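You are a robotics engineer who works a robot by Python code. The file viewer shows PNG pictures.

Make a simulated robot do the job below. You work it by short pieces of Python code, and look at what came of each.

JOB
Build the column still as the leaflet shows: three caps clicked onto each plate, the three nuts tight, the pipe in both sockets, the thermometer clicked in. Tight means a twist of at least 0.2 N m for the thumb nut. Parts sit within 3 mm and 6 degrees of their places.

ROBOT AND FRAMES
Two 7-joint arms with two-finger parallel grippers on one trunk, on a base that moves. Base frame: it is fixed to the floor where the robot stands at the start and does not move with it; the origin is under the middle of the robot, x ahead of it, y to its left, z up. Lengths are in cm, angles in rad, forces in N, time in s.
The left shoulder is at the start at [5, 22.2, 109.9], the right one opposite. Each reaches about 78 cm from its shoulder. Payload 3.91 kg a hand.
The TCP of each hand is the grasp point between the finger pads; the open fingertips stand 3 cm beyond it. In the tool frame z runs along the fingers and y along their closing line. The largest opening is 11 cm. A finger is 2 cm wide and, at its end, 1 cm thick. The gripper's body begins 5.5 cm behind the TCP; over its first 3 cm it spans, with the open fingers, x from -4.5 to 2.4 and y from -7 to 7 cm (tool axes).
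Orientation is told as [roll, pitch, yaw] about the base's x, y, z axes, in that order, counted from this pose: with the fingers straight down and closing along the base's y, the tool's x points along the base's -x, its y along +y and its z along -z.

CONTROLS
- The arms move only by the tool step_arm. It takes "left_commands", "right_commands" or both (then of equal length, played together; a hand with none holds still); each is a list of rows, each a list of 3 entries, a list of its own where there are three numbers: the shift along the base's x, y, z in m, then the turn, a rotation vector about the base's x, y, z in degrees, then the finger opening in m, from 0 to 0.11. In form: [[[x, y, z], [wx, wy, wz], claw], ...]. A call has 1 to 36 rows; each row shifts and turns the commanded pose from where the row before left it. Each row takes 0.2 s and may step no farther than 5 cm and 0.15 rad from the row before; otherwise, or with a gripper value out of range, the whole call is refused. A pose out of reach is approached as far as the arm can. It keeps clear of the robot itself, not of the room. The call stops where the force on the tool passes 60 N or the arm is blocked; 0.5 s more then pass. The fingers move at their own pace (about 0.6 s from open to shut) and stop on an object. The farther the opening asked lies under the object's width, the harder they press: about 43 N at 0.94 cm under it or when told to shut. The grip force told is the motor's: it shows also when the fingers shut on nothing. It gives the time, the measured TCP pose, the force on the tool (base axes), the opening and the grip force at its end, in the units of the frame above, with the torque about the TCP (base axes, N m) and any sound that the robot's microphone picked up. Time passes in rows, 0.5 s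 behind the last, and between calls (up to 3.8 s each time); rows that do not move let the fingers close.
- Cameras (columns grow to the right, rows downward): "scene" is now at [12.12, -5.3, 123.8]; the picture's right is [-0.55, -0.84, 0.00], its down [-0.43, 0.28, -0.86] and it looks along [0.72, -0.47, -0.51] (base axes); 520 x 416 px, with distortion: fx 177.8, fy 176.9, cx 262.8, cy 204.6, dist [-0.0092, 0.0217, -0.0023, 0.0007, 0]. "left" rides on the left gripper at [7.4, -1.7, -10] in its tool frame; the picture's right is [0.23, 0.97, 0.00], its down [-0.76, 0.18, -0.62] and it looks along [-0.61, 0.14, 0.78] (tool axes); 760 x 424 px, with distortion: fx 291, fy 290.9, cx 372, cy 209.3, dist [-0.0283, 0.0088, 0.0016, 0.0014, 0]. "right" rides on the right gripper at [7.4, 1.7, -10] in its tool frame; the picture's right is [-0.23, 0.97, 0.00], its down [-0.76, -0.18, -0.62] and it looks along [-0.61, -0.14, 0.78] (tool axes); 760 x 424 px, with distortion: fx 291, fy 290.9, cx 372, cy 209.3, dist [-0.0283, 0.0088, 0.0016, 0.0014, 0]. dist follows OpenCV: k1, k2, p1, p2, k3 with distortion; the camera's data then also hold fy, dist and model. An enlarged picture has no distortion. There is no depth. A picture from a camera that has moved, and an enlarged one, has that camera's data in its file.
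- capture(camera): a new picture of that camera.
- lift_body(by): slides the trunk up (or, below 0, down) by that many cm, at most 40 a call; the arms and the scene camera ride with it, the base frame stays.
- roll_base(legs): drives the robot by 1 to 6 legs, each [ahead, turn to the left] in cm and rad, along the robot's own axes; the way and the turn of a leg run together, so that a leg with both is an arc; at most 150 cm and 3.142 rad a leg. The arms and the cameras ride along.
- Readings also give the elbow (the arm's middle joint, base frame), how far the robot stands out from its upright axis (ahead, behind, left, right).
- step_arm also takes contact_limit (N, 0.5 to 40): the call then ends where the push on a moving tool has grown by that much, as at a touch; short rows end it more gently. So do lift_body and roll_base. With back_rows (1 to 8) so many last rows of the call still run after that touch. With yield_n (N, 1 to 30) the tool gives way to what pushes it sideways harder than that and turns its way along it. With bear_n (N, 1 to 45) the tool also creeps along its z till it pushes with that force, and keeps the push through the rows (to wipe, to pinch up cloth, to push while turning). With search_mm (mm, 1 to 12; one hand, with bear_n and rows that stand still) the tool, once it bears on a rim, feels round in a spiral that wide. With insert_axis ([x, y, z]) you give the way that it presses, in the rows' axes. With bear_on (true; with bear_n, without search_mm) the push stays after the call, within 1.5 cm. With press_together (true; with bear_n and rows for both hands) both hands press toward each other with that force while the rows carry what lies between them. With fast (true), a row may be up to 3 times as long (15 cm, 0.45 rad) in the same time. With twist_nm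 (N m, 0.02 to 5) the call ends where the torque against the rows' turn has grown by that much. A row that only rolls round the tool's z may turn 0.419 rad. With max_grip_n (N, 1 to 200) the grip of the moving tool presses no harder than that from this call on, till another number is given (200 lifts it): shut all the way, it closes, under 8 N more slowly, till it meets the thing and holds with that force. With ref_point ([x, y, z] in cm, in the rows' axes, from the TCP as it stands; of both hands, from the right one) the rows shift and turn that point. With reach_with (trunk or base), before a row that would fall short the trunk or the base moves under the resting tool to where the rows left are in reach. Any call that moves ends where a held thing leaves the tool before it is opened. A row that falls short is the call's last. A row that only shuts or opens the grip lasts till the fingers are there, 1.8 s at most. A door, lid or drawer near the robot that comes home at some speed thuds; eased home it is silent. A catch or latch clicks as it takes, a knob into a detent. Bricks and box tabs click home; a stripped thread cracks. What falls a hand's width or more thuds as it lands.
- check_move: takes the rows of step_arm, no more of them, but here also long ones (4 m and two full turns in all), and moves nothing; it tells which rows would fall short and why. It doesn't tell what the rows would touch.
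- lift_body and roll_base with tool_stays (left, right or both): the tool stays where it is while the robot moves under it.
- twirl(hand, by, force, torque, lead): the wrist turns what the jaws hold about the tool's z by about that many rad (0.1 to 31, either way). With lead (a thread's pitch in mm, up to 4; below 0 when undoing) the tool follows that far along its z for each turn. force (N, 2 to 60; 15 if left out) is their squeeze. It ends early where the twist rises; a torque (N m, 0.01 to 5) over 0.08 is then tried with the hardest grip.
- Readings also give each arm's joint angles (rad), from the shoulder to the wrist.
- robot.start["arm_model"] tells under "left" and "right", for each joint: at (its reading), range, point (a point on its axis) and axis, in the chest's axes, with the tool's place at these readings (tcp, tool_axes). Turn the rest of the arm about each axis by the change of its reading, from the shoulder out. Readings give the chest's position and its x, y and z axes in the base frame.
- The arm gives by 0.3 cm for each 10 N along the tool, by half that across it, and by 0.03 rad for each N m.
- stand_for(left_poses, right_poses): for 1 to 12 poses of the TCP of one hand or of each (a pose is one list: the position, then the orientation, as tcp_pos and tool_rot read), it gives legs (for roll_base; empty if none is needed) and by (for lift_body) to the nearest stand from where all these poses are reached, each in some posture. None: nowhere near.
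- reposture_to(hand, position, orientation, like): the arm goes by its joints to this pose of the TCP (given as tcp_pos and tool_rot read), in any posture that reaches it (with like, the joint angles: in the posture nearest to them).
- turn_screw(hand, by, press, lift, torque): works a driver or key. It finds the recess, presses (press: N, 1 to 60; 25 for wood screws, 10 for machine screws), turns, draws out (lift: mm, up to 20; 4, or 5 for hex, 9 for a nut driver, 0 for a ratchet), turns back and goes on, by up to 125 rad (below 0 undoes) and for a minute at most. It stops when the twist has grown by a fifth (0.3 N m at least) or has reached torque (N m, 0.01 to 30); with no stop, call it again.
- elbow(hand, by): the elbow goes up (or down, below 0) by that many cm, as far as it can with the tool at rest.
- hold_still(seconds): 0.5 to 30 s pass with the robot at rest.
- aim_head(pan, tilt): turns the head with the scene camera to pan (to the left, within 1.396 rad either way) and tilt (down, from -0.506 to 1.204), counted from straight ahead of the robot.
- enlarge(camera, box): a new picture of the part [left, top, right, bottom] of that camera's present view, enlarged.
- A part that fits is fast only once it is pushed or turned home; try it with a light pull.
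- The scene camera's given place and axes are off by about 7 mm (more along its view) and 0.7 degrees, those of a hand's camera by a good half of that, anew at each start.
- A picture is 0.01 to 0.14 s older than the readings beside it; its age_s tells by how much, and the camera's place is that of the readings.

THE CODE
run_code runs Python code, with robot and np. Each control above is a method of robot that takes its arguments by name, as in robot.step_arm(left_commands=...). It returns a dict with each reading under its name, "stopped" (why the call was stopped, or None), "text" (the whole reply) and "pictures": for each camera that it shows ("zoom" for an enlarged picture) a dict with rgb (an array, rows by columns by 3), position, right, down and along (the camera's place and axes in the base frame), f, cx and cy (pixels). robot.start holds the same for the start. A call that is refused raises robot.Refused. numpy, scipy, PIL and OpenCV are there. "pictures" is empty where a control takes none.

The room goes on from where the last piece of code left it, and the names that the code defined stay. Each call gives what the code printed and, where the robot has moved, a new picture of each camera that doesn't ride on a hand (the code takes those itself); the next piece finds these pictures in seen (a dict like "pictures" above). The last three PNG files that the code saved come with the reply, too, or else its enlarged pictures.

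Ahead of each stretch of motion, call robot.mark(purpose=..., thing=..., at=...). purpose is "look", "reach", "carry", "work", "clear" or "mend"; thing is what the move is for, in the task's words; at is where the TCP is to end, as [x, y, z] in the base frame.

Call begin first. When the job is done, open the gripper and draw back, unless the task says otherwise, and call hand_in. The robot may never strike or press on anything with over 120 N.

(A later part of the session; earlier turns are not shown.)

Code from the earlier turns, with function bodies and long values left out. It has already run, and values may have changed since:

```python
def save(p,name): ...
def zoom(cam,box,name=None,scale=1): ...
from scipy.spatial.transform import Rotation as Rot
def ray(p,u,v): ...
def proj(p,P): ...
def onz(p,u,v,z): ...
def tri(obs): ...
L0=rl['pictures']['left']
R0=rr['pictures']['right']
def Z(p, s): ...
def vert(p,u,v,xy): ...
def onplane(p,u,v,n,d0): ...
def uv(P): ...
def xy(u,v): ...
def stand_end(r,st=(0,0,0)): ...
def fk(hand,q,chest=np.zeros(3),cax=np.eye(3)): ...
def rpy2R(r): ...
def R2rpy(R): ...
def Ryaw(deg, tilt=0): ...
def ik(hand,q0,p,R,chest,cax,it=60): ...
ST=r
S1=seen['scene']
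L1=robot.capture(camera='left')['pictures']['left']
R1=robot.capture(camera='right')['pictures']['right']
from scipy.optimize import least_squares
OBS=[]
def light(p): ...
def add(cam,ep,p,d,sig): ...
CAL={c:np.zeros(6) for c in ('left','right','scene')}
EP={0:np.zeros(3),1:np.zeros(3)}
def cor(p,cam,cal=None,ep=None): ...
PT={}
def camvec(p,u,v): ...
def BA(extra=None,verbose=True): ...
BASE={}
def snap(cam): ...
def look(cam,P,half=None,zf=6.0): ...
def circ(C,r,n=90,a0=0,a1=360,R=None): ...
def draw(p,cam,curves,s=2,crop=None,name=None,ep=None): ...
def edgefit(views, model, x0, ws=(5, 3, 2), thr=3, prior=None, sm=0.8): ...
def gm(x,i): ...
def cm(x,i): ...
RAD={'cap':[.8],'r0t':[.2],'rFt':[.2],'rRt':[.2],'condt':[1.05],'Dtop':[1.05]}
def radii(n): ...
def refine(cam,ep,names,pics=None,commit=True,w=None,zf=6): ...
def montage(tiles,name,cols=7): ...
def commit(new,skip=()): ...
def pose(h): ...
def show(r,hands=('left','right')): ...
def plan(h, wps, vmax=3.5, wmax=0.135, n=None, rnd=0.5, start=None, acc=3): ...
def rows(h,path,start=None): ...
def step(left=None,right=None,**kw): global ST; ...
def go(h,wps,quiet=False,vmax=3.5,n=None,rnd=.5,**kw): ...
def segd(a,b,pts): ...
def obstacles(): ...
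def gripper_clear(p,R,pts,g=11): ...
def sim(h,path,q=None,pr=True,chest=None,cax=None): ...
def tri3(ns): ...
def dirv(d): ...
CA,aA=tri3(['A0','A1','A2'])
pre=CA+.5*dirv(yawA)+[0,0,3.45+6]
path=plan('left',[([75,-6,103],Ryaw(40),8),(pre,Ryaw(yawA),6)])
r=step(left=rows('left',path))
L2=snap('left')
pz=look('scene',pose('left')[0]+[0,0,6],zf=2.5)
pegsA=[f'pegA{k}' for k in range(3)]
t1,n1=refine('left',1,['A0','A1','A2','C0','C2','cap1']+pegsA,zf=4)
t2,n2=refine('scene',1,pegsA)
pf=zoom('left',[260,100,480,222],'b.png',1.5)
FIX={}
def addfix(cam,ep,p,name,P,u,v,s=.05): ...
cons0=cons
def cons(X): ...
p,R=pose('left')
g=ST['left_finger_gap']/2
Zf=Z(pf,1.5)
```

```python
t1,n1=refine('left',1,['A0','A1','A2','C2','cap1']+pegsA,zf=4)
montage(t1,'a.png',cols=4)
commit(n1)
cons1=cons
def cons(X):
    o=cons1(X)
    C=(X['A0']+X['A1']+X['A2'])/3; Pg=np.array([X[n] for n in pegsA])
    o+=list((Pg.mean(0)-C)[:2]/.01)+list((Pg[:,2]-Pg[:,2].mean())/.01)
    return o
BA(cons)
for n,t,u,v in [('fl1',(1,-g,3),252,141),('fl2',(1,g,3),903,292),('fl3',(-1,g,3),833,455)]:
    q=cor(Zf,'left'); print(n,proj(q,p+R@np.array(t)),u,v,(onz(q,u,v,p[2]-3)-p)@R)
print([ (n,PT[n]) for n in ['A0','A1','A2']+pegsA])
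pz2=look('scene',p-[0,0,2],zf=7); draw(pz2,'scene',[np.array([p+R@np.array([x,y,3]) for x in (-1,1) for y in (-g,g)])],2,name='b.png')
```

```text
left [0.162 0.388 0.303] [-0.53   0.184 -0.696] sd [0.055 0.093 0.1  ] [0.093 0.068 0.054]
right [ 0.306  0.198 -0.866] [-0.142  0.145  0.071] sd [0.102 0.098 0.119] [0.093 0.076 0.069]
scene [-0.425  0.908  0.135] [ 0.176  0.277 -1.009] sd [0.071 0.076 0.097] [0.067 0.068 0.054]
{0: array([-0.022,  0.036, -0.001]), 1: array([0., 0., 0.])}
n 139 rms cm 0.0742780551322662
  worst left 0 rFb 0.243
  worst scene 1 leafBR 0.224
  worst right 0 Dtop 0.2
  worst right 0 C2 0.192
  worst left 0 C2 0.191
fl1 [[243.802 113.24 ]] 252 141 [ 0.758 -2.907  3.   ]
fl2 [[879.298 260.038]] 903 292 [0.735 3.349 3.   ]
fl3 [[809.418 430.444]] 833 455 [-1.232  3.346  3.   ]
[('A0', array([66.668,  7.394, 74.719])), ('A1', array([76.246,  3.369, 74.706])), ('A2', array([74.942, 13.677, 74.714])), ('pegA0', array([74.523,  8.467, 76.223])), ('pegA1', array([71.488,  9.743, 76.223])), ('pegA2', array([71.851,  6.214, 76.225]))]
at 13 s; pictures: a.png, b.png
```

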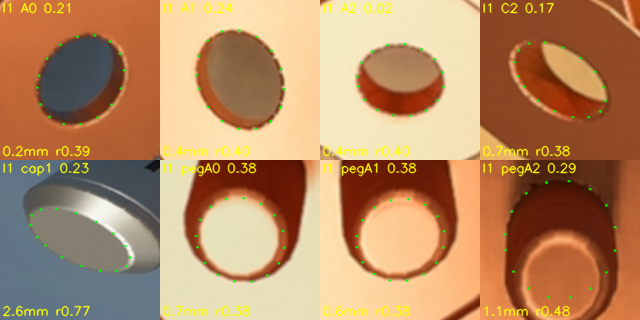

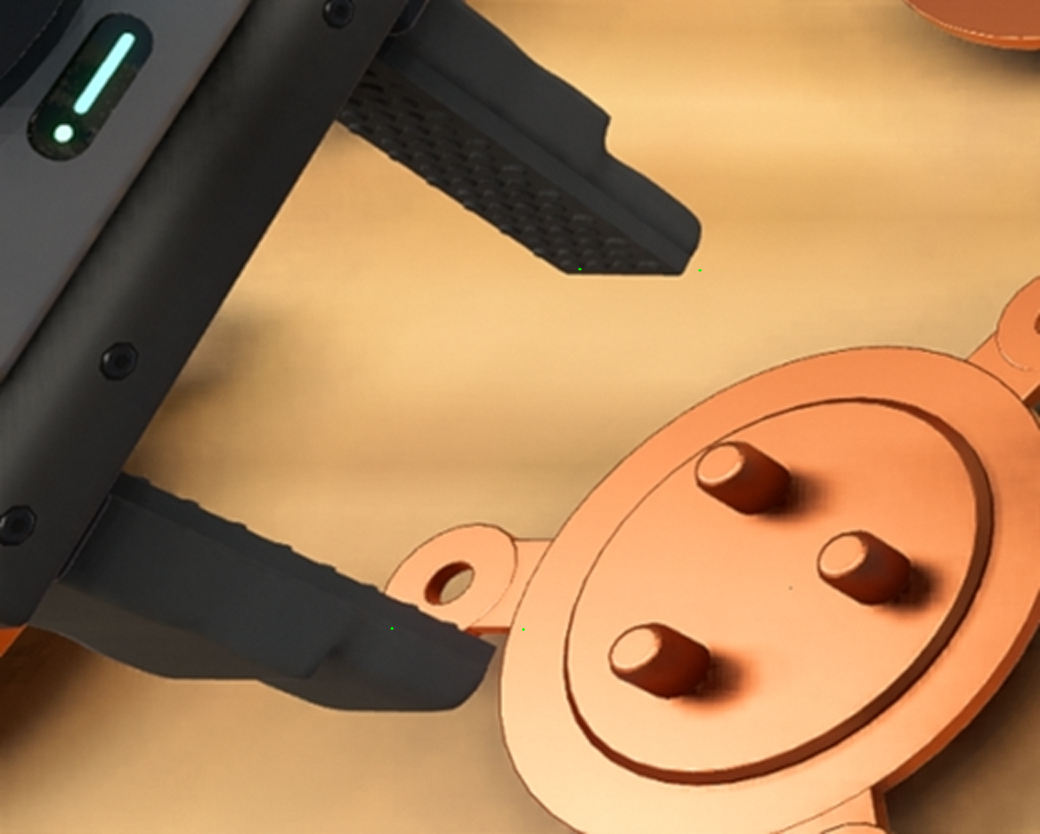

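```python
OBS[:]=[o for o in OBS if not(o[0]=='left' and o[3]=='pegA2')]
BA(cons,False)
t1,n1=refine('left',1,['pegA2'],zf=4,w=5); montage(t1,'a.png',cols=2); commit(n1)
Zs=Z(pz2,2)
add('left',1,Zf,dict(fl1=(252,141),fl2=(903,292),fl3=(833,455)),.001)
add('scene',1,Zs,dict(fl1=(682,274),fl2=(495,646),fl4=(567,272)),.001)
BA(cons,False)
for n in ('fl1','fl2'): print(n,(PT[n]-p)@R)
print((onz(cor(Zs,'scene'),567,272,PT['fl1'][2])-p)@R)
pL2,RL2=p.copy(),R.copy()
cons2=cons
def cons(X):
    o=cons2(X); a=(X['fl1']-pL2)@RL2; b_=(X['fl2']-pL2)@RL2
    o+=[(a[0]-1)/.04,(b_[0]-1)/.04,(a[1]+b_[1])/.04,(a[2]-b_[2])/.02,(a[2]-3)/.1]
    return o
BA(cons)
for n in ('fl1','fl2'): print(n,(PT[n]-p)@R)
print([ (n,PT[n]) for n in ['A0','A1','A2']+pegsA])
print(BASE['scene']['position'],S1['position'],ST['chest position'])
```

```text
Traceback (most recent call last):
  File "code26", line 3, in <module>
    BA(cons,False)
    ~~^^^^^^^^^^^^
  File "code16", line 46, in BA
    s=least_squares(f,x0,loss='soft_l1',f_scale=2,x_scale='jac')
  File "code16", line 43, in f
    if extra: out.append(np.array(extra(dict(zip(names,X)))))
                                  ~~~~~^^^^^^^^^^^^^^^^^^^^
  File "code25", line 8, in cons
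    C=(X['A0']+X['A1']+X['A2'])/3; Pg=np.array([X[n] for n in pegsA])
                                                ~^^^
KeyError: 'pegA2'
at 13 s; pictures: none, as the robot has not moved
```

```python
add('left',1,L2,dict(pegA2=(379,85)),.002)
BA(cons,False)
t1,n1=refine('left',1,['pegA2'],zf=4,w=5); montage(t1,'a.png',cols=2); commit(n1)
Zs=Z(pz2,2)
add('left',1,Zf,dict(fl1=(252,141),fl2=(903,292),fl3=(833,455)),.001)
add('scene',1,Zs,dict(fl1=(682,274),fl2=(495,646),fl4=(567,272)),.001)
BA(cons,False)
for n in ('fl1','fl2'): print(n,(PT[n]-p)@R)
print((onz(cor(Zs,'scene'),567,272,PT['fl1'][2])-p)@R)
pL2,RL2=p.copy(),R.copy()
cons2=cons
def cons(X):
    o=cons2(X); a=(X['fl1']-pL2)@RL2; b_=(X['fl2']-pL2)@RL2
    o+=[(a[0]-1)/.04,(b_[0]-1)/.04,(a[1]+b_[1])/.04,(a[2]-b_[2])/.02,(a[2]-3)/.1]
    return o
BA(cons)
for n in ('fl1','fl2'): print(n,(PT[n]-p)@R)
print([ (n,PT[n]) for n in ['A0','A1','A2']+pegsA])
print(BASE['scene']['position'],S1['position'],ST['chest position'])
```

```text
fl1 [ 0.831 -2.887  2.892]
fl2 [0.822 3.3   2.859]
[-1.093 -2.896  2.892]
left [0.046 0.123 0.301] [-0.829  0.083 -0.577] sd [0.032 0.063 0.079] [0.068 0.06  0.041]
right [ 0.195  0.163 -0.794] [-0.1    0.082  0.21 ] sd [0.099 0.093 0.103] [0.093 0.075 0.059]
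scene [-0.37   0.817  0.233] [ 0.096  0.359 -0.89 ] sd [0.068 0.065 0.078] [0.064 0.065 0.043]
{0: array([-0.041,  0.01 , -0.   ]), 1: array([0., 0., 0.])}
n 143 rms cm 0.07476221001423007
  worst right 0 Dtop 0.24
  worst scene 1 leafBR 0.233
  worst left 0 rFb 0.215
  worst right 0 C2 0.204
  worst scene 1 leafBL 0.198
fl1 [ 0.989 -3.048  2.894]
fl2 [0.958 3.096 2.89 ]
[('A0', array([66.785,  7.285, 74.623])), ('A1', array([76.346,  3.236, 74.615])), ('A2', array([75.073, 13.552, 74.62 ])), ('pegA0', array([74.612,  8.272, 76.209])), ('pegA1', array([71.597,  9.553, 76.209])), ('pegA2', array([71.999,  6.257, 76.209]))]
[ 46.75 -16.34 120.26] [ 46.75 -16.34 120.17] [36.04, -11.7, 109.96]
at 13 s; pictures: a.png
```

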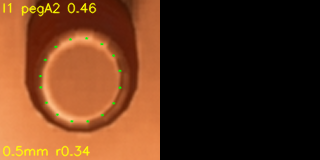

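```python
CA,aA=tri3(['A0','A1','A2']); yawA=aA+120
tgt=CA+.5*dirv(yawA)+[0,0,.3+.2+2.95]; print(tgt,yawA)
robot.mark(purpose='reach',thing='plate',at=[float(a) for a in tgt])
r=go('left',[(tgt+[0,0,2],Ryaw(yawA),5.4),(tgt,None,5.2)],vmax=1.5)
snap('left'); snap('scene')
draw(look('scene',tgt-[0,0,2],zf=7),'scene',[],2,name='a.png')
```

```text
[72.929  8.485 78.069] 67.05794938577219
left tcp [72.81, 8.59, 78.01] rot [ 0.06 -0.06 67.32] F [0.8, -0.1, 1.2] T [-0.03, -0.03, 0.01] gap 5.23 gf 0.0 
   q [1.471, 1.552, -2.032, 2.328, -1.977, 1.176, -0.695] elbow [63.61, 33.12, 108.74]
['time_s: 15.2', "left joints allow a turn about the tool's z of: [2.269, -3.665]", 'stops so far: 1'] chest z 109.96
at 15 s; pictures: scene, a.png
```

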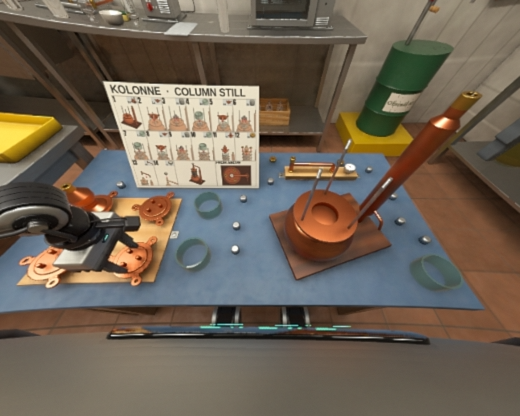

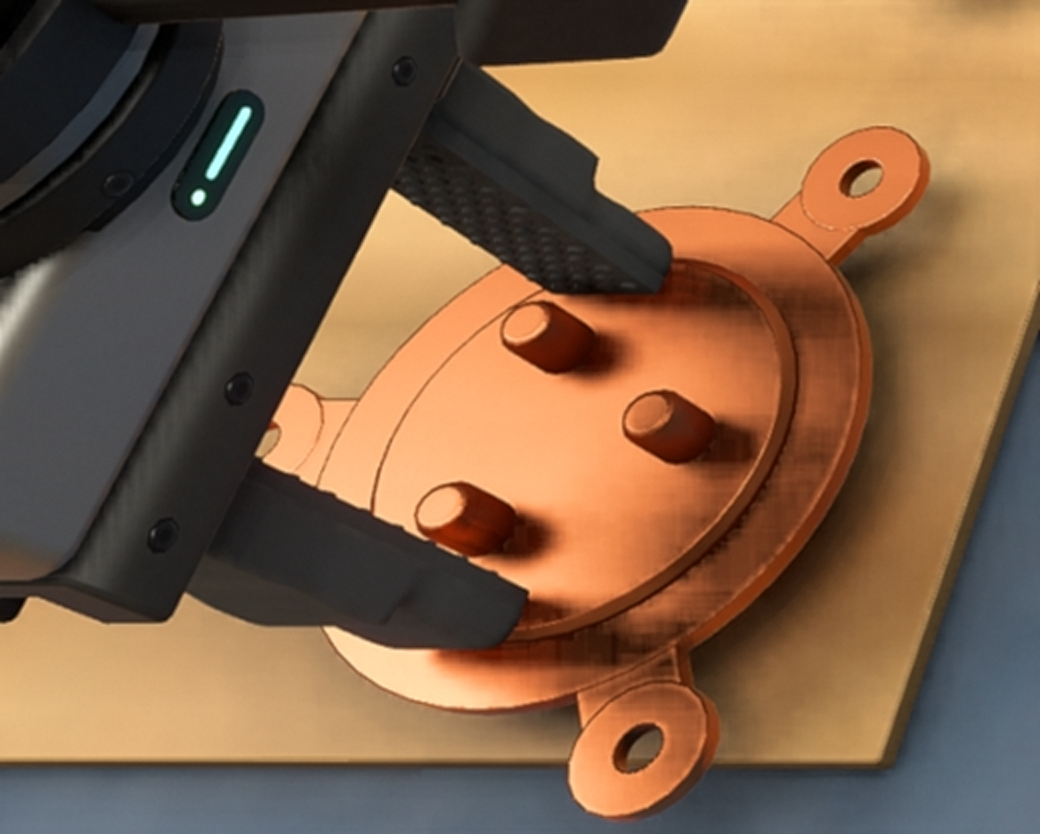

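```python
def toolcam(h):
    # nominal camera pose from the reading
    p,R=pose(h); P=BASE[h]; return (np.array(P['position'])-p)@R
print(toolcam('left'))
for i in range(3): print(snap('left')['position'])
t1,n1=refine('left',1,['A0','A1','A2']+pegsA,zf=3)
montage(t1,'a.png',cols=6)
for o in n1: print(o[3],onz(cor(o[2],'left'),o[4],o[5],PT[o[3]][2])-PT[o[3]])
save(BASE['left'],'b.png')
```

```text
[ 7.221 -1.722 -9.869]
[71.62  1.25 87.87]
[71.62  1.25 87.87]
[71.62  1.25 87.87]
A0 [0.091 0.016 0.   ]
A1 [0.008 0.053 0.   ]
A2 [ 0.032 -0.017  0.   ]
pegA0 [0.022 0.02  0.   ]
pegA1 [ 0.022 -0.007  0.   ]
pegA2 [-0.034  0.041  0.   ]
at 15 s; pictures: a.png, b.png
```

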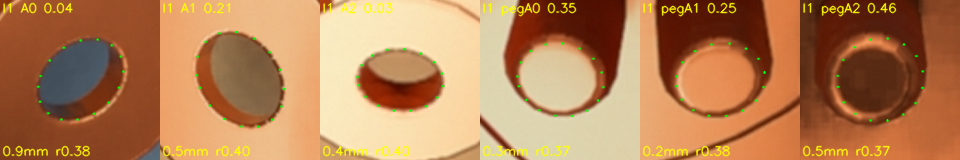

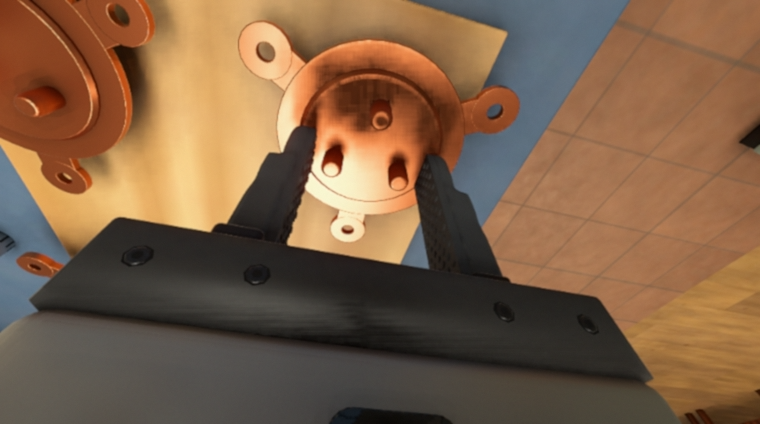

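```python
def camM(P):
    M=np.stack([P['right'],P['down'],P['along']],1); U,_,Vt=np.linalg.svd(M); return U@Vt
L3=BASE['left']
print('cam disp',np.array(L3['position'])-L2['position'],np.degrees(Rot.from_matrix(camM(L3)@camM(L2).T).as_rotvec()))
print('cmd',tgt-pL2, yawA-66.92)
for P,(p_,R_) in [(L0,(np.array(robot.start['left_tcp_pos']),rpy2R(robot.start['left_tool_rot']))),(L1,(np.array([80.84,-26.82,109.47]),rpy2R([.001,-.001,-.41]))),(L2,(pL2,RL2)),(L3,pose('left'))]:
    print((np.array(P['position'])-p_)@R_, Rot.from_matrix(R_.T@camM(P)).as_euler('ZYX',degrees=True))
for P,(p_,R_) in [(R0,(np.array(robot.start['right_tcp_pos']),rpy2R(robot.start['right_tool_rot']))),(R1,(np.array([51.72,-63.61,103.26]),rpy2R([-.001,0,-.41]))),(snap('right'),pose('right'))]:
    print((np.array(P['position'])-p_)@R_, Rot.from_matrix(R_.T@camM(P)).as_euler('ZYX',degrees=True),P['position'],p_)
print(fk('left',ST['left_joint angles'],np.array(ST['chest position']),ST['chest axes'])[0])
```

```text
cam disp [ 0.17  0.32 -5.98] [0.033 0.    0.447]
cmd [ 0.069  0.265 -5.931] 0.1379493857721883
[ 7.478 -1.667 -9.993] [ 76.782   0.012 -38.577]
[ 7.433 -1.557 -9.909] [ 76.903  -0.038 -38.405]
[ 7.259 -1.56  -9.85 ] [ 76.864   0.103 -38.55 ]
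[ 7.221 -1.722 -9.869] [ 76.818   0.066 -38.514]
[  7.328   1.758 -10.149] [103.111  -0.11  -38.667] [ 27.88 -39.73 113.46] [ 35.2  -41.46 103.3 ]
[  7.324   1.539 -10.152] [103.235   0.03  -38.538] [ 45.62 -59.27 113.41] [ 51.72 -63.61 103.26]
[  7.324   1.539 -10.152] [103.237   0.031 -38.537] [ 45.62 -59.27 113.41] [ 51.72 -63.61 103.26]
[72.9    8.482 78.007]
at 15 s; pictures: none, as the robot has not moved
```

```python
MOUNT={'left':(np.array([7.37,-1.72,-10.]),Rot.from_euler('ZYX',[76.84,0,-38.53],degrees=True).as_matrix()),'right':(np.array([7.37,1.72,-10.]),Rot.from_euler('ZYX',[103.16,0,-38.53],degrees=True).as_matrix())}
def toolof(h,P):
    t,M=MOUNT[h]; R=camM(P)@M.T; return np.array(P['position'])-R@t,R
def pose(h): return toolof(h,snap(h))
pL2,RL2=toolof('left',L2)
commit([o for o in n1 if o[3] in ('A1','A2')]); commit([o[:6]+(.002,) for o in n1 if o[3] not in ('A1','A2')])
BA(cons)
for n in ('fl1','fl2'): print(n,(PT[n]-pL2)@RL2)
CA,aA=tri3(['A0','A1','A2']); p,R=pose('left'); print(p,np.degrees(R2rpy(R)),'plate in tool',(CA-p)@R,aA+120)
```

```text
left [0.163 0.185 0.383] [-0.702  0.126 -0.683] sd [0.029 0.062 0.078] [0.062 0.058 0.04 ]
right [ 0.233  0.139 -0.741] [-0.126  0.134  0.105] sd [0.098 0.092 0.102] [0.092 0.074 0.058]
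scene [-0.391  0.94   0.244] [ 0.136  0.288 -0.985] sd [0.067 0.063 0.078] [0.063 0.064 0.042]
{0: array([-0.085,  0.024, -0.001]), 1: array([0., 0., 0.])}
n 149 rms cm 0.07137741453300384
  worst scene 1 leafBR 0.234
  worst left 0 rFb 0.231
  worst right 0 Dtop 0.219
  worst right 0 C2 0.219
  worst scene 1 leafBL 0.183
fl1 [ 0.996 -3.095  2.884]
fl2 [0.981 3.091 2.881]
[72.854  8.726 77.877] [ 0.118 -0.027 67.345] plate in tool [ 0.633 -0.04   3.342] 67.16303461175303
at 15 s; pictures: none, as the robot has not moved
```

```python
def grip(h,cm,**kw):
    r=step(**{h:[[[0,0,0],[0,0,0],cm/100]]},**kw); show(r,[h]); return r
grip('left',0,max_grip_n=200)
CS,aS=tri3(['r0t','rFt','rRt']); yawS=aS+120; print(CS,yawS)
p,R=pose('left'); print(p)
hov=CS+.6*dirv(yawS)+[0,0,3.35+.4+2.5]
path=plan('left',[(p+[0,0,5],None),([69,-12,103],Ryaw(76)),(hov+[1.5,10,1],None),(hov,Ryaw(yawS))])
sim('left',path); print(robot.check_move(left_commands=rows('left',path))['text'])
save(BASE['left'],'a.png')
```

```text
left tcp [72.9, 8.4, 77.95] rot [ 0.11  0.   66.92] F [0.3, 0.1, 0.0] T [-0.01, 0.01, 0.05] gap 4.2 gf 43.0 
   q [1.47, 1.548, -2.03, 2.327, -1.976, 1.176, -0.703] elbow [63.43, 33.19, 108.98]
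['time_s: 16.2', "left joints allow a turn about the tool's z of: [2.269, -3.665]", 'stops so far: 1'] chest z 109.96
[ 61.581 -38.663 100.178] 85.5887862952384
[72.843  8.61  77.93 ]
left rows 21 ikerr 0.0001 qend [ 2.048 -0.19  -1.556  1.31  -1.098  1.615  0.278] elbow [ 69.948 -10.516 123.244] 
  qmin [ 1.479 -0.19  -2.022  1.31  -1.964  1.192 -0.735] qmax [ 2.053  1.615 -1.503  2.485 -1.082  1.626  0.278] 
  close: {('rods', 'fing'): (3.5, 17)}
every row is in reach
at 16 s; pictures: scene, a.png
```

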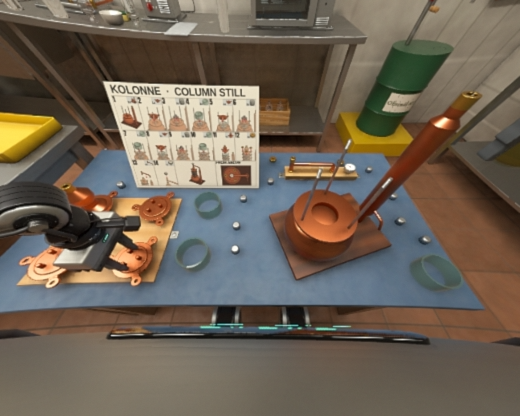

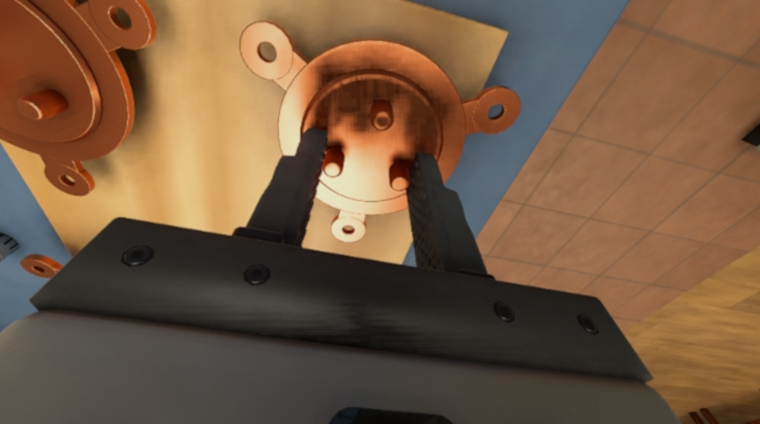

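```python
hov=CS+.6*dirv(yawS)+[0,0,3.35+.4+3]
robot.mark(purpose='carry',thing='plate',at=[float(hov[0]),float(hov[1]),88.3])
path=plan('left',[(p+[0,0,4],None),([71,-12,101],Ryaw(76)),(hov+[2.5,10,.5],None),(hov,Ryaw(yawS))])
r=step(left=rows('left',path)); show(r,['left']); p,R=pose('left'); print(p,np.degrees(R2rpy(R)),hov)
save(BASE['left'],'a.png'); snap('scene'); snap('right')
draw(look('scene',CS+[0,0,3],zf=2.2),'scene',[],2,name='b.png')
draw(look('scene',CA,zf=5),'scene',[],1,name='c.png')
```

```text
left tcp [61.49, -38.41, 106.98] rot [-0.4  0.  85.6] F [-0.1, 0.3, -2.7] T [0.03, 0.02, 0.02] gap 4.2 gf 43.0 
   q [2.047, -0.204, -1.534, 1.285, -1.112, 1.642, 0.278] elbow [69.79, -10.62, 123.27]
['time_s: 20.9', "left joints allow a turn about the tool's z of: [3.316, -2.618]", 'stops so far: 1'] chest z 109.77
[ 61.549 -38.115 106.926] [-0.469 -0.002 85.545] [ 61.627 -38.065 106.928]
at 21 s; pictures: scene, a.png, b.png, c.png
```

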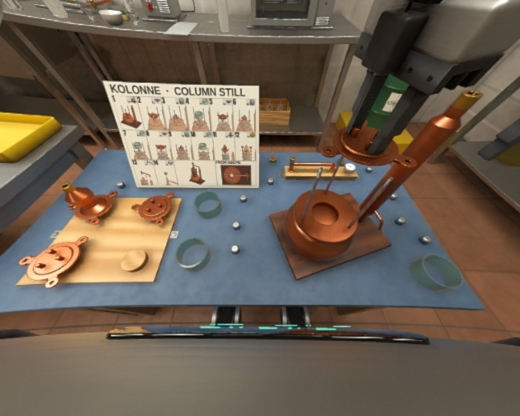

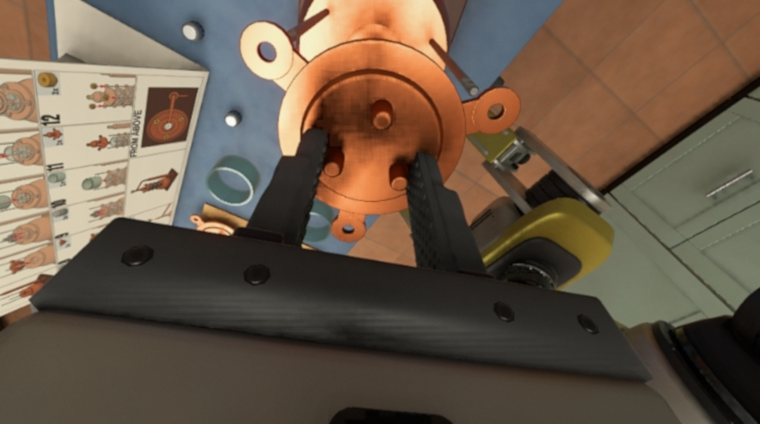

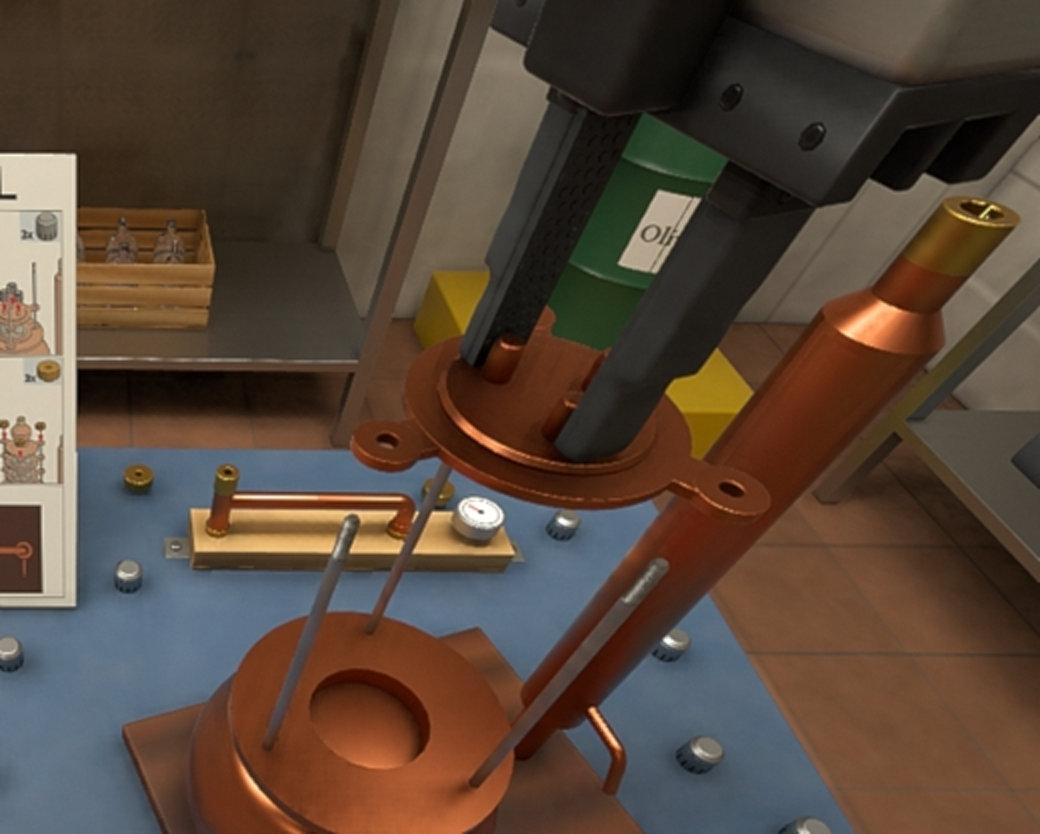

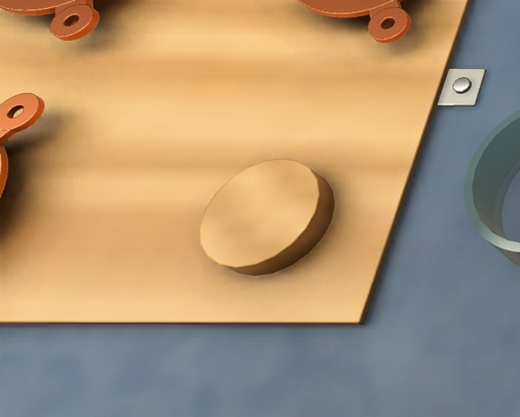

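```python
pg_,Rg_=toolof('left',L3)
Lh=BASE['left']; p,R=toolof('left',Lh)
for k,n in (('A2','h0'),('A1','hF'),('A0','hR')): PT[n]=p+R@((PT[k]-[0,0,0]-np.array([72.843,8.61,77.93]))@Rg_); RAD[n]=[.39]
t1,n1=refine('left',1,['h0','hF','hR','rRt','cap2','cap5'],zf=4)
t2,n2=refine('scene',1,['h0','hR','r0t','rRt'],zf=6)
montage(t1+t2,'a.png',cols=6)
save(BASE['right'],'b.png')
draw(look('left',PT['rRb']+[0,0,8],zf=3),'left',[np.linspace(PT[k+'b'],PT[k+'t'],30) for k in ('rR','rF')],1.5,name='c.png')
```

```text
at 21 s; pictures: a.png, b.png, c.png
```

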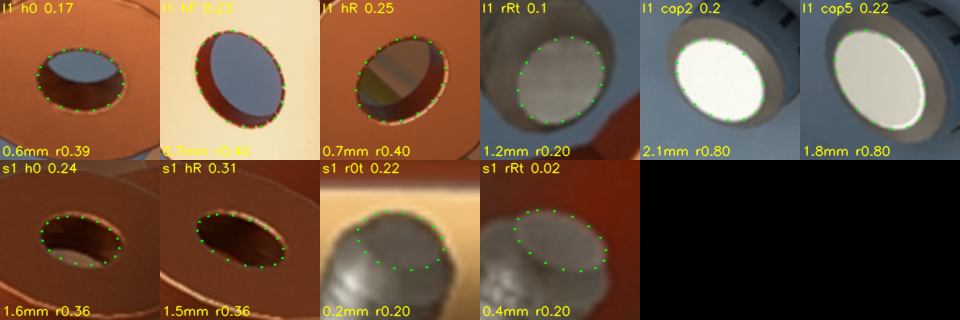

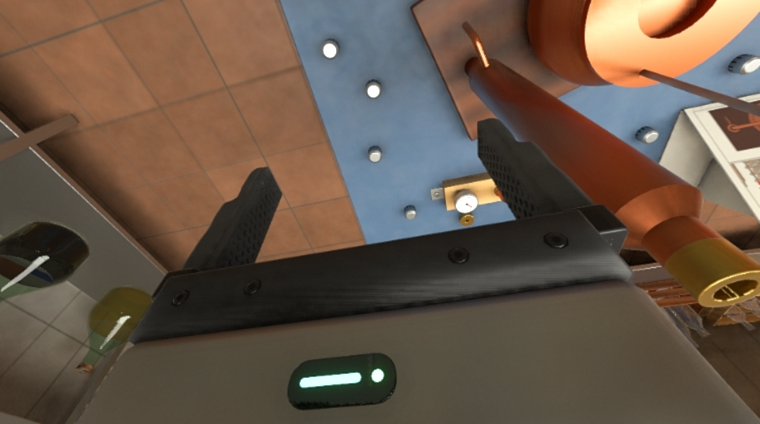

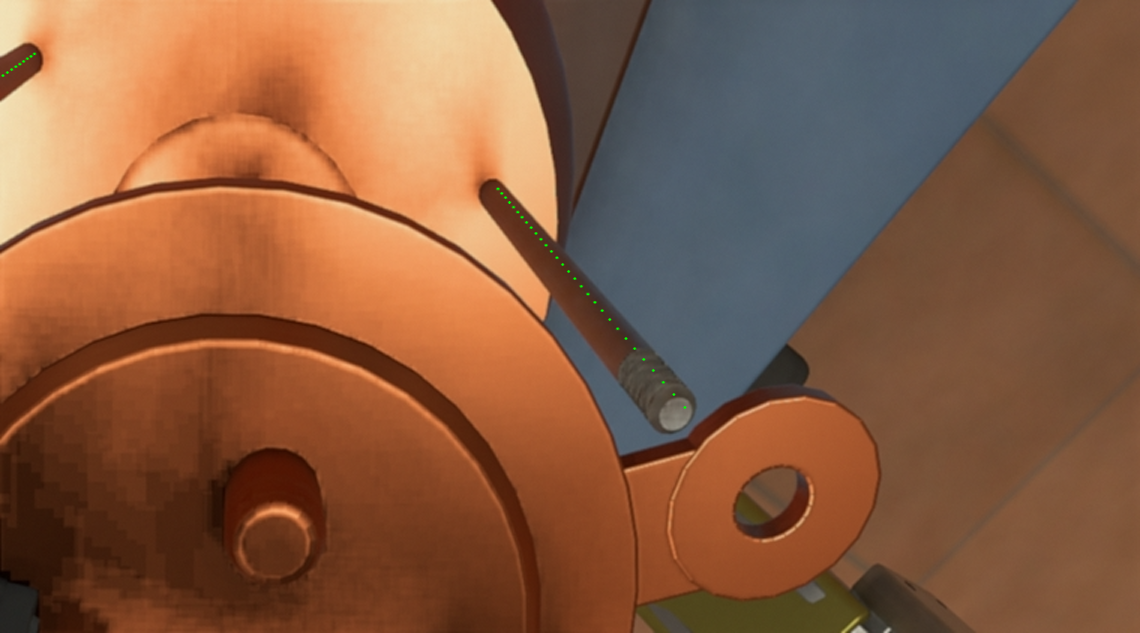

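```python
from scipy.sparse import lil_matrix
from collections import Counter
VW={}
def vkey(cam,p): return (cam,)+tuple(np.round(p['position'],2))+tuple(np.round(p['along'],3))
def cor(p,cam,cal=None,ep=None):
    c=(CAL[cam] if cal is None else cal)+VW.get(vkey(cam,p),0)
    M=camM(p); pos=np.array(p['position'])+M@c[:3]; M=M@Rot.from_rotvec(c[3:]).as_matrix()
    if ep is not None:
        Rz=Rot.from_rotvec([0,0,ep[2]]).as_matrix(); pos=Rz@pos+[ep[0],ep[1],0]; M=Rz@M
    q=dict(p); q.update(position=pos,right=M[:,0],down=M[:,1],along=M[:,2]); return q
SV=np.array([.035]*3+[.0008]*3)
def BA(extra=None,verbose=True,keep=()):
    cnt=Counter(o[3] for o in OBS); names=[n for n in cnt if cnt[n]>1 or n in keep or n in KEEP]
    ob=[o for o in OBS if o[3] in names]
    for n in names:
        if n not in PT: PT[n]=tri([(cor(o[2],o[0]),o[4],o[5]) for o in ob if o[3]==n])[0]
    cams=['left','right','scene']; ci=np.array([cams.index(o[0]) for o in ob]); ni=np.array([names.index(o[3]) for o in ob])
    eps=[e for e in EP if e!=1]; ei=np.array([eps.index(o[1]) if o[1]!=1 else len(eps) for o in ob])
    vk=[vkey(o[0],o[2]) for o in ob]; vs=list(dict.fromkeys(vk)); vi=np.array([vs.index(k) for k in vk])
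    Ms=np.array([camM(o[2]) for o in ob]); Ps=np.array([o[2]['position'] for o in ob]); V=np.array([camvec(o[2],o[4],o[5]) for o in ob]); sg=np.array([o[6] for o in ob])
    ne=len(eps)*3; nv=len(vs)*6; o0=18+ne+nv
    def f(x,raw=False):
        c=x[:18].reshape(3,6); e=np.vstack([x[18:18+ne].reshape(-1,3),np.zeros(3)]); vv=x[18+ne:o0].reshape(-1,6); X=x[o0:].reshape(-1,3)
        cc=c[ci]+vv[vi]
        Rc=Rot.from_rotvec(cc[:,3:]).as_matrix(); Re=Rot.from_rotvec(np.c_[np.zeros((len(e),2)),e[:,2]]).as_matrix()
        pos=Ps+np.einsum('nij,nj->ni',Ms,cc[:,:3]); d=np.einsum('nij,nj->ni',Ms,np.einsum('njk,nk->nj',Rc,V))
        pos=np.einsum('nij,nj->ni',Re[ei],pos)+np.c_[e[ei,:2],np.zeros(len(ei))]; d=np.einsum('nij,nj->ni',Re[ei],d)
        w=X[ni]-pos; L=np.linalg.norm(w,axis=1); er=np.cross(w/L[:,None],d)
        if raw: return np.linalg.norm(er,axis=1)*L
        s=np.sqrt(sg**2+(0.012/L)**2)
        pr=c/np.array([[.3]*3+[.005]*3]*2+[[.55]*3+[.009]*3])
        out=[(er/s[:,None]).ravel(),pr.ravel(),(e[:-1]/[.3,.3,.005]).ravel(),(vv/SV).ravel()]
        if extra: out.append(np.array(extra(dict(zip(names,X)))))
        return np.concatenate(out)
    x0=np.r_[np.concatenate([CAL[c] for c in cams]),np.concatenate([EP[e] for e in eps]),np.concatenate([VW.get(k,np.zeros(6)) for k in vs]),np.concatenate([PT[n] for n in names])]
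    s=least_squares(f,x0,loss='soft_l1',f_scale=2,x_scale='jac',max_nfev=25,ftol=1e-5); x=s.x
    for i,c in enumerate(cams): CAL[c]=x[6*i:6*i+6]
    for i,e in enumerate(eps): EP[e]=x[18+3*i:21+3*i]
    for i,k in enumerate(vs): VW[k]=x[18+ne+6*i:24+ne+6*i]
    for i,n in enumerate(names): PT[n]=x[o0+3*i:o0+3+3*i]
    er=f(x,True); sd=np.sqrt(np.diag(np.linalg.pinv(s.jac.T@s.jac)))
    if verbose:
        for i,c in enumerate(cams): print(c,CAL[c][:3],np.degrees(CAL[c][3:]),'sd',sd[6*i:6*i+3],np.degrees(sd[6*i+3:6*i+6]))
        print(EP); fine=sg<.001; print('n',len(ob),'rms fine cm',np.sqrt((er[fine]**2).mean()))
        for k in np.argsort(-er*fine)[:4]: print('  worst',ob[k][0],ob[k][1],ob[k][3],round(er[k],3))
        if verbose==2:
            for k in vs: print(k[:4],VW[k][:3],np.degrees(VW[k][3:]))
KEEP={'hF'}
commit(n1); commit(n2)
pc=Z(look('left',PT['rRb']+[0,0,8],zf=3),1.5)
add('left',1,pc,dict(rRb=(489,191),rFb=(30,56)),.001)
cons3=cons
def cons(X):
    o=cons3(X); g_=['h0','hF','hR']
    for i in range(3): o.append((np.linalg.norm(X[g_[i]]-X[g_[i-1]])-6*3**.5)/.01)
    return o
import time; t0=time.time(); BA(cons,2); print(time.time()-t0)
for a,b_ in (('h0','r0t'),('hF','rFt'),('hR','rRt')): print(PT[a],PT[b_],PT[b_]-PT[a])
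```

```text
left [0.161 0.135 0.413] [-0.672  0.217 -0.701] sd [0.033 0.07  0.093] [0.065 0.059 0.057]
right [ 0.239  0.188 -0.575] [-0.071  0.256  0.006] sd [0.104 0.111 0.113] [0.102 0.091 0.069]
scene [-0.361  0.966  0.314] [ 0.136  0.216 -1.046] sd [0.065 0.083 0.091] [0.071 0.065 0.054]
{0: array([-0.066, -0.046, -0.001]), 1: array([0., 0., 0.])}
n 159 rms fine cm 0.017354588758568962
  worst left 0 D0 0.068
  worst scene 0 cap3 0.06
  worst scene 0 cap2 0.044
  worst scene 0 B0 0.039
('left', np.float64(39.8), np.float64(2.4), np.float64(119.47)) [-0.001 -0.005  0.011] [ 0.01   0.013 -0.008]
('right', np.float64(27.88), np.float64(-39.73), np.float64(113.46)) [-0.008  0.013  0.016] [-0.018 -0.035  0.026]
('scene', np.float64(46.75), np.float64(-16.34), np.float64(120.17)) [0.002 0.001 0.018] [ 0.008  0.017 -0.015]
('scene', np.float64(12.12), np.float64(-5.3), np.float64(123.8)) [ 0.002  0.003 -0.029] [-0.013 -0.014 -0.005]
('left', np.float64(73.39), np.float64(-25.29), np.float64(119.37)) [-0.014  0.013  0.005] [-0.018 -0.042 -0.013]
('right', np.float64(45.62), np.float64(-59.27), np.float64(113.41)) [ 0.011 -0.01  -0.023] [ 0.016  0.043 -0.026]
('scene', np.float64(46.75), np.float64(-16.34), np.float64(120.26)) [ 0.004 -0.009  0.006] [0.013 0.008 0.008]
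('left', np.float64(71.45), np.float64(0.93), np.float64(93.85)) [-0.01   0.02   0.022] [-0.013 -0.01  -0.006]
('left', np.float64(71.62), np.float64(1.25), np.float64(87.87)) [ 0.008 -0.005 -0.031] [0.001 0.012 0.001]
('left', np.float64(62.61), np.float64(-45.59), np.float64(116.94)) [ 0.019 -0.022 -0.003] [0.008 0.029 0.014]
('scene', np.float64(46.77), np.float64(-16.35), np.float64(120.16)) [-0.01   0.008  0.004] [-0.007 -0.009  0.006]
2.0100860595703125
[ 61.979 -32.769 103.452] [ 62.083 -32.657 100.113] [ 0.103  0.112 -3.338]
[ 66.437 -42.154 103.471] [ 66.57  -42.035 100.113] [ 0.133  0.12  -3.358]
[ 56.079 -41.325 103.384] [ 56.213 -41.229 100.117] [ 0.134  0.096 -3.267]
at 21 s; pictures: 215_zoom.png
```

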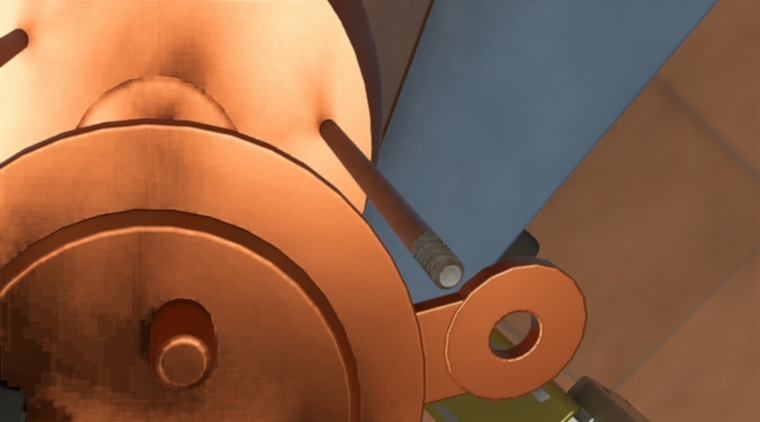

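```python
def kabsch(Aa,Bb):
    a=Aa.mean(0); b_=Bb.mean(0); R=Rot.align_vectors(Bb-b_,Aa-a)[0].as_matrix(); return b_-R@a,R
p,R=toolof('left',Lh)
Hh=(np.array([PT[n] for n in ('h0','hF','hR')])-p)@R; print(Hh)
RT=np.array([PT[n] for n in ('r0t','rFt','rRt')])
pt,Rt=kabsch(Hh,RT); print(pt,np.degrees(R2rpy(Rt)))
r=go('left',[(pt+[0,0,.65],Rt)],vmax=1.0)
p,R=pose('left'); print(p-pt,np.degrees(R2rpy(R))); print(p+Hh@R.T-RT)
snap('scene')
draw(look('scene',RT.mean(0),zf=3),'scene',[],2,name='a.png')
draw(look('left',p+R@[1,0,3.4],zf=2.3),'left',[],1.5,name='b.png')
```

```text
[[-5.363  0.015  3.475]
 [ 3.648 -5.158  3.498]
 [ 3.626  5.233  3.5  ]]
[ 61.702 -37.998 103.603] [ 0.03   0.161 85.708]
left tcp [61.75, -38.05, 104.29] rot [ 0.29  0.17 86.06] F [0.5, -0.2, -3.2] T [0.03, -0.02, 0.01] gap 4.2 gf 42.1 
   q [2.0, -0.182, -1.567, 1.347, -1.14, 1.587, 0.305] elbow [70.43, -10.5, 121.93]
['time_s: 22.5', "left joints allow a turn about the tool's z of: [3.316, -2.967]", 'stops so far: 1'] chest z 109.77
[0.053 0.172 0.605] [ 0.259  0.232 86.042]
[[0.011 0.169 0.598]
 [0.062 0.2   0.589]
 [0.054 0.134 0.63 ]]
at 22 s; pictures: scene, a.png, b.png
```

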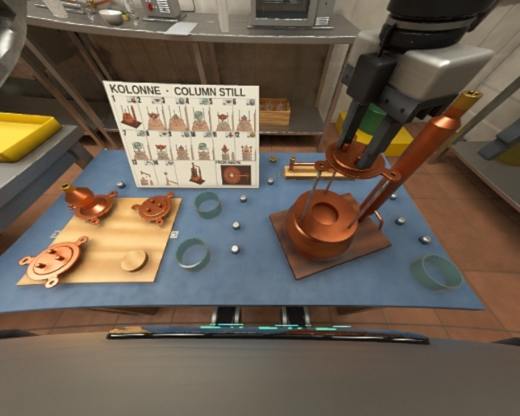

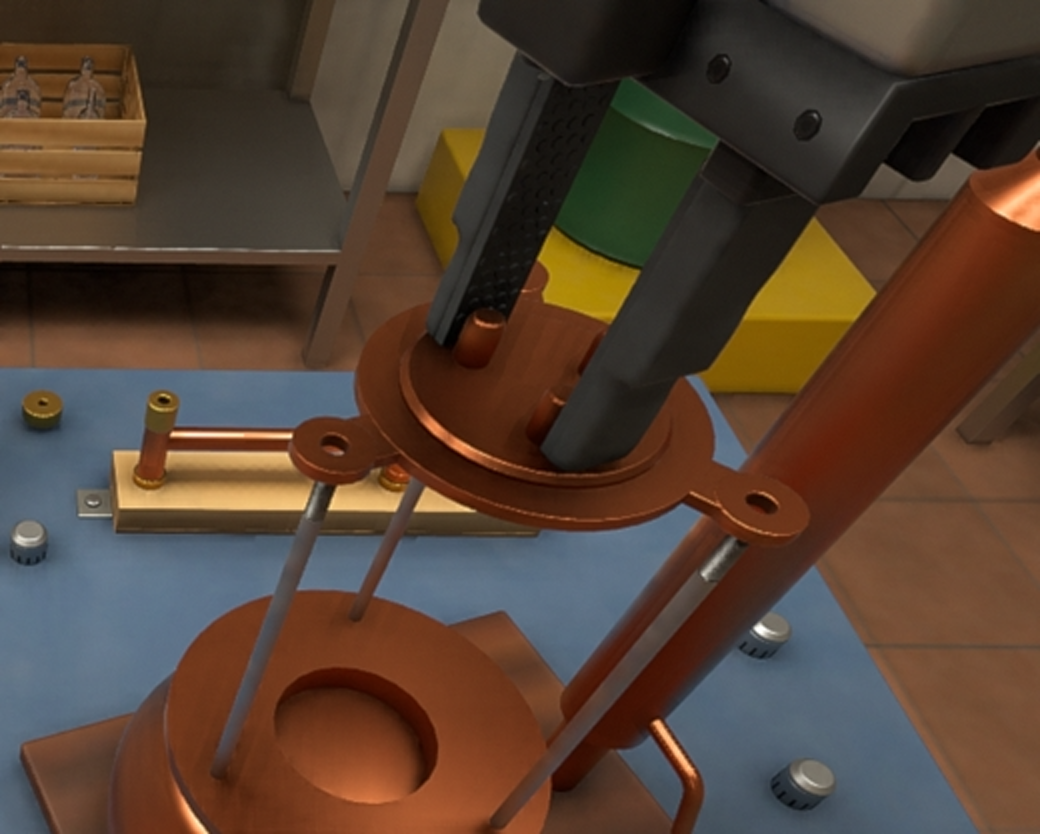

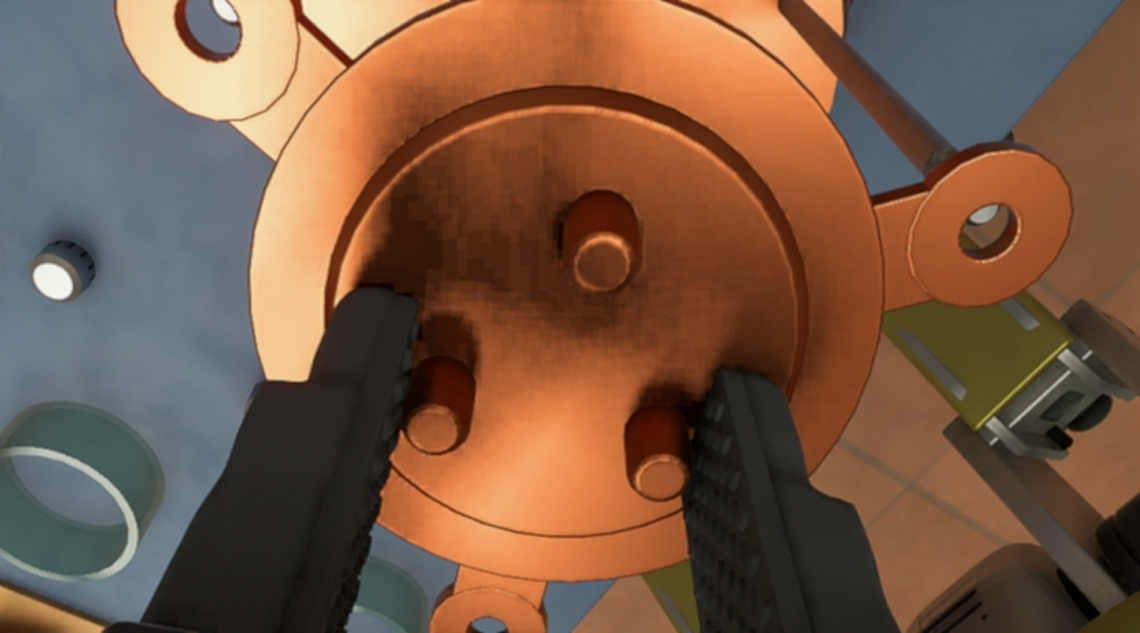

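```python
pp=pose('left')
path=[(pt+[0,0,.55],Rt,0),(pt+[0,0,.48],Rt,0)]+[(pt+[0,0,z],Rt,0) for z in (.38,.25,.1,-.1,-.4,-.8,-1.2,-1.5)]
r=step(left=rows('left',path),contact_limit=8); show(r,['left'])
p,R=pose('left'); print(p-pt,np.degrees(R2rpy(R))); print(p+Hh@R.T-RT)
snap('scene')
draw(look('scene',RT.mean(0),zf=3),'scene',[],2,name='a.png')
```

```text
left tcp [61.68, -38.14, 102.3] rot [ 0.23  0.34 85.49] F [-0.7, 0.4, -1.2] T [-0.04, -0.03, -0.02] gap 4.2 gf 43.5 
   q [1.967, -0.183, -1.595, 1.368, -1.168, 1.55, 0.309] elbow [70.83, -10.85, 120.71]
['time_s: 24.8', "left joints allow a turn about the tool's z of: [3.316, -2.967]", 'stops so far: 1'] chest z 109.78
[ 0.057  0.015 -1.301] [ 0.162  0.252 85.672]
[[ 0.056  0.008 -1.309]
 [ 0.047  0.01  -1.307]
 [ 0.043  0.011 -1.283]]
at 25 s; pictures: scene, a.png
```

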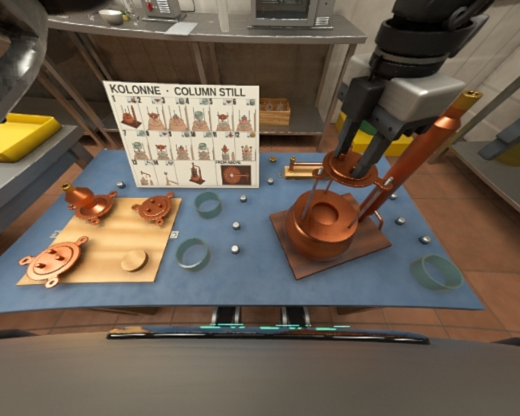

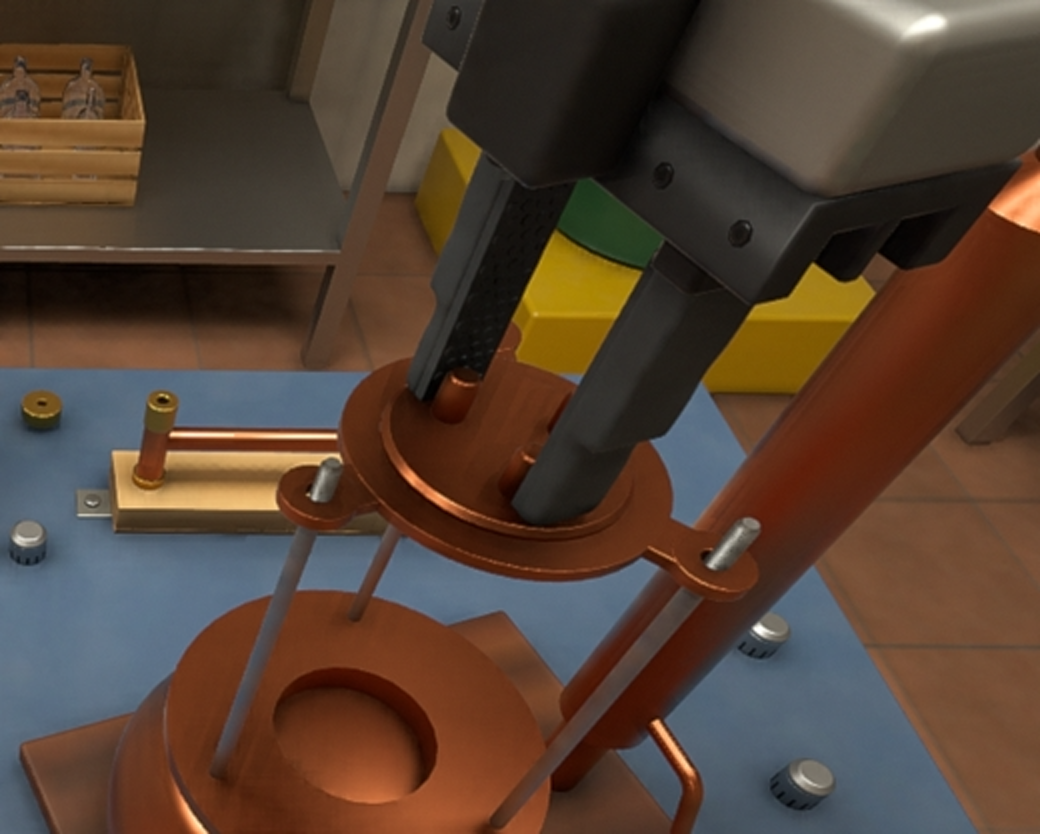

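```python
print(PT['r0b'])
path=plan('left',[(pt+[0,0,-14.3],Rt)],vmax=.5,acc=1)
sim('left',path)
r=step(left=rows('left',path),contact_limit=10); show(r,['left'])
p,R=pose('left'); print(p-pt,np.degrees(R2rpy(R))); print(p+Hh@R.T-RT)
snap('scene')
draw(look('scene',RT.mean(0)-[0,0,5],zf=2.2),'scene',[],2,name='a.png'); save(BASE['left'],'b.png')
```

```text
[ 62.082 -32.658  84.396]
left rows 27 ikerr 0.0001 qend [ 1.766 -0.208 -1.806  1.457 -1.344  1.321  0.379] elbow [ 72.252 -11.895 114.897] 
  qmin [ 1.766 -0.208 -1.806  1.382 -1.344  1.321  0.317] qmax [ 1.966 -0.179 -1.597  1.458 -1.17   1.545  0.379] 
  close: {('cond', 'cam'): (3.4, 14), ('rods', 'wrist'): (1.2, 26), ('rods', 'cam'): (2.9, 26), ('rods', 'body'): (0.9, 25), ('rods', 'ring'): (1.4, 24)}
left tcp [61.75, -38.11, 102.18] rot [ 0.11  0.34 85.54] F [-0.3, 0.6, -1.4] T [-0.06, 0.06, -0.04] gap 4.2 gf 43.1 
   q [1.965, -0.182, -1.597, 1.375, -1.171, 1.545, 0.312] elbow [71.05, -10.47, 120.81]
['time_s: 25.9', "left joints allow a turn about the tool's z of: [3.316, -2.967]", 'stops so far: 1', "stopped in row 3 (left hand): the force on the tool changed by as much as was asked; the commanded pose now lies on the row's line, as far along as the tool got"] chest z 109.76
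[-0.063 -0.018 -1.509] [ 0.215  0.408 85.511]
[[-0.054 -0.035 -1.532]
 [-0.089 -0.046 -1.51 ]
 [-0.09  -0.016 -1.476]]
at 26 s; pictures: scene, a.png, b.png
```

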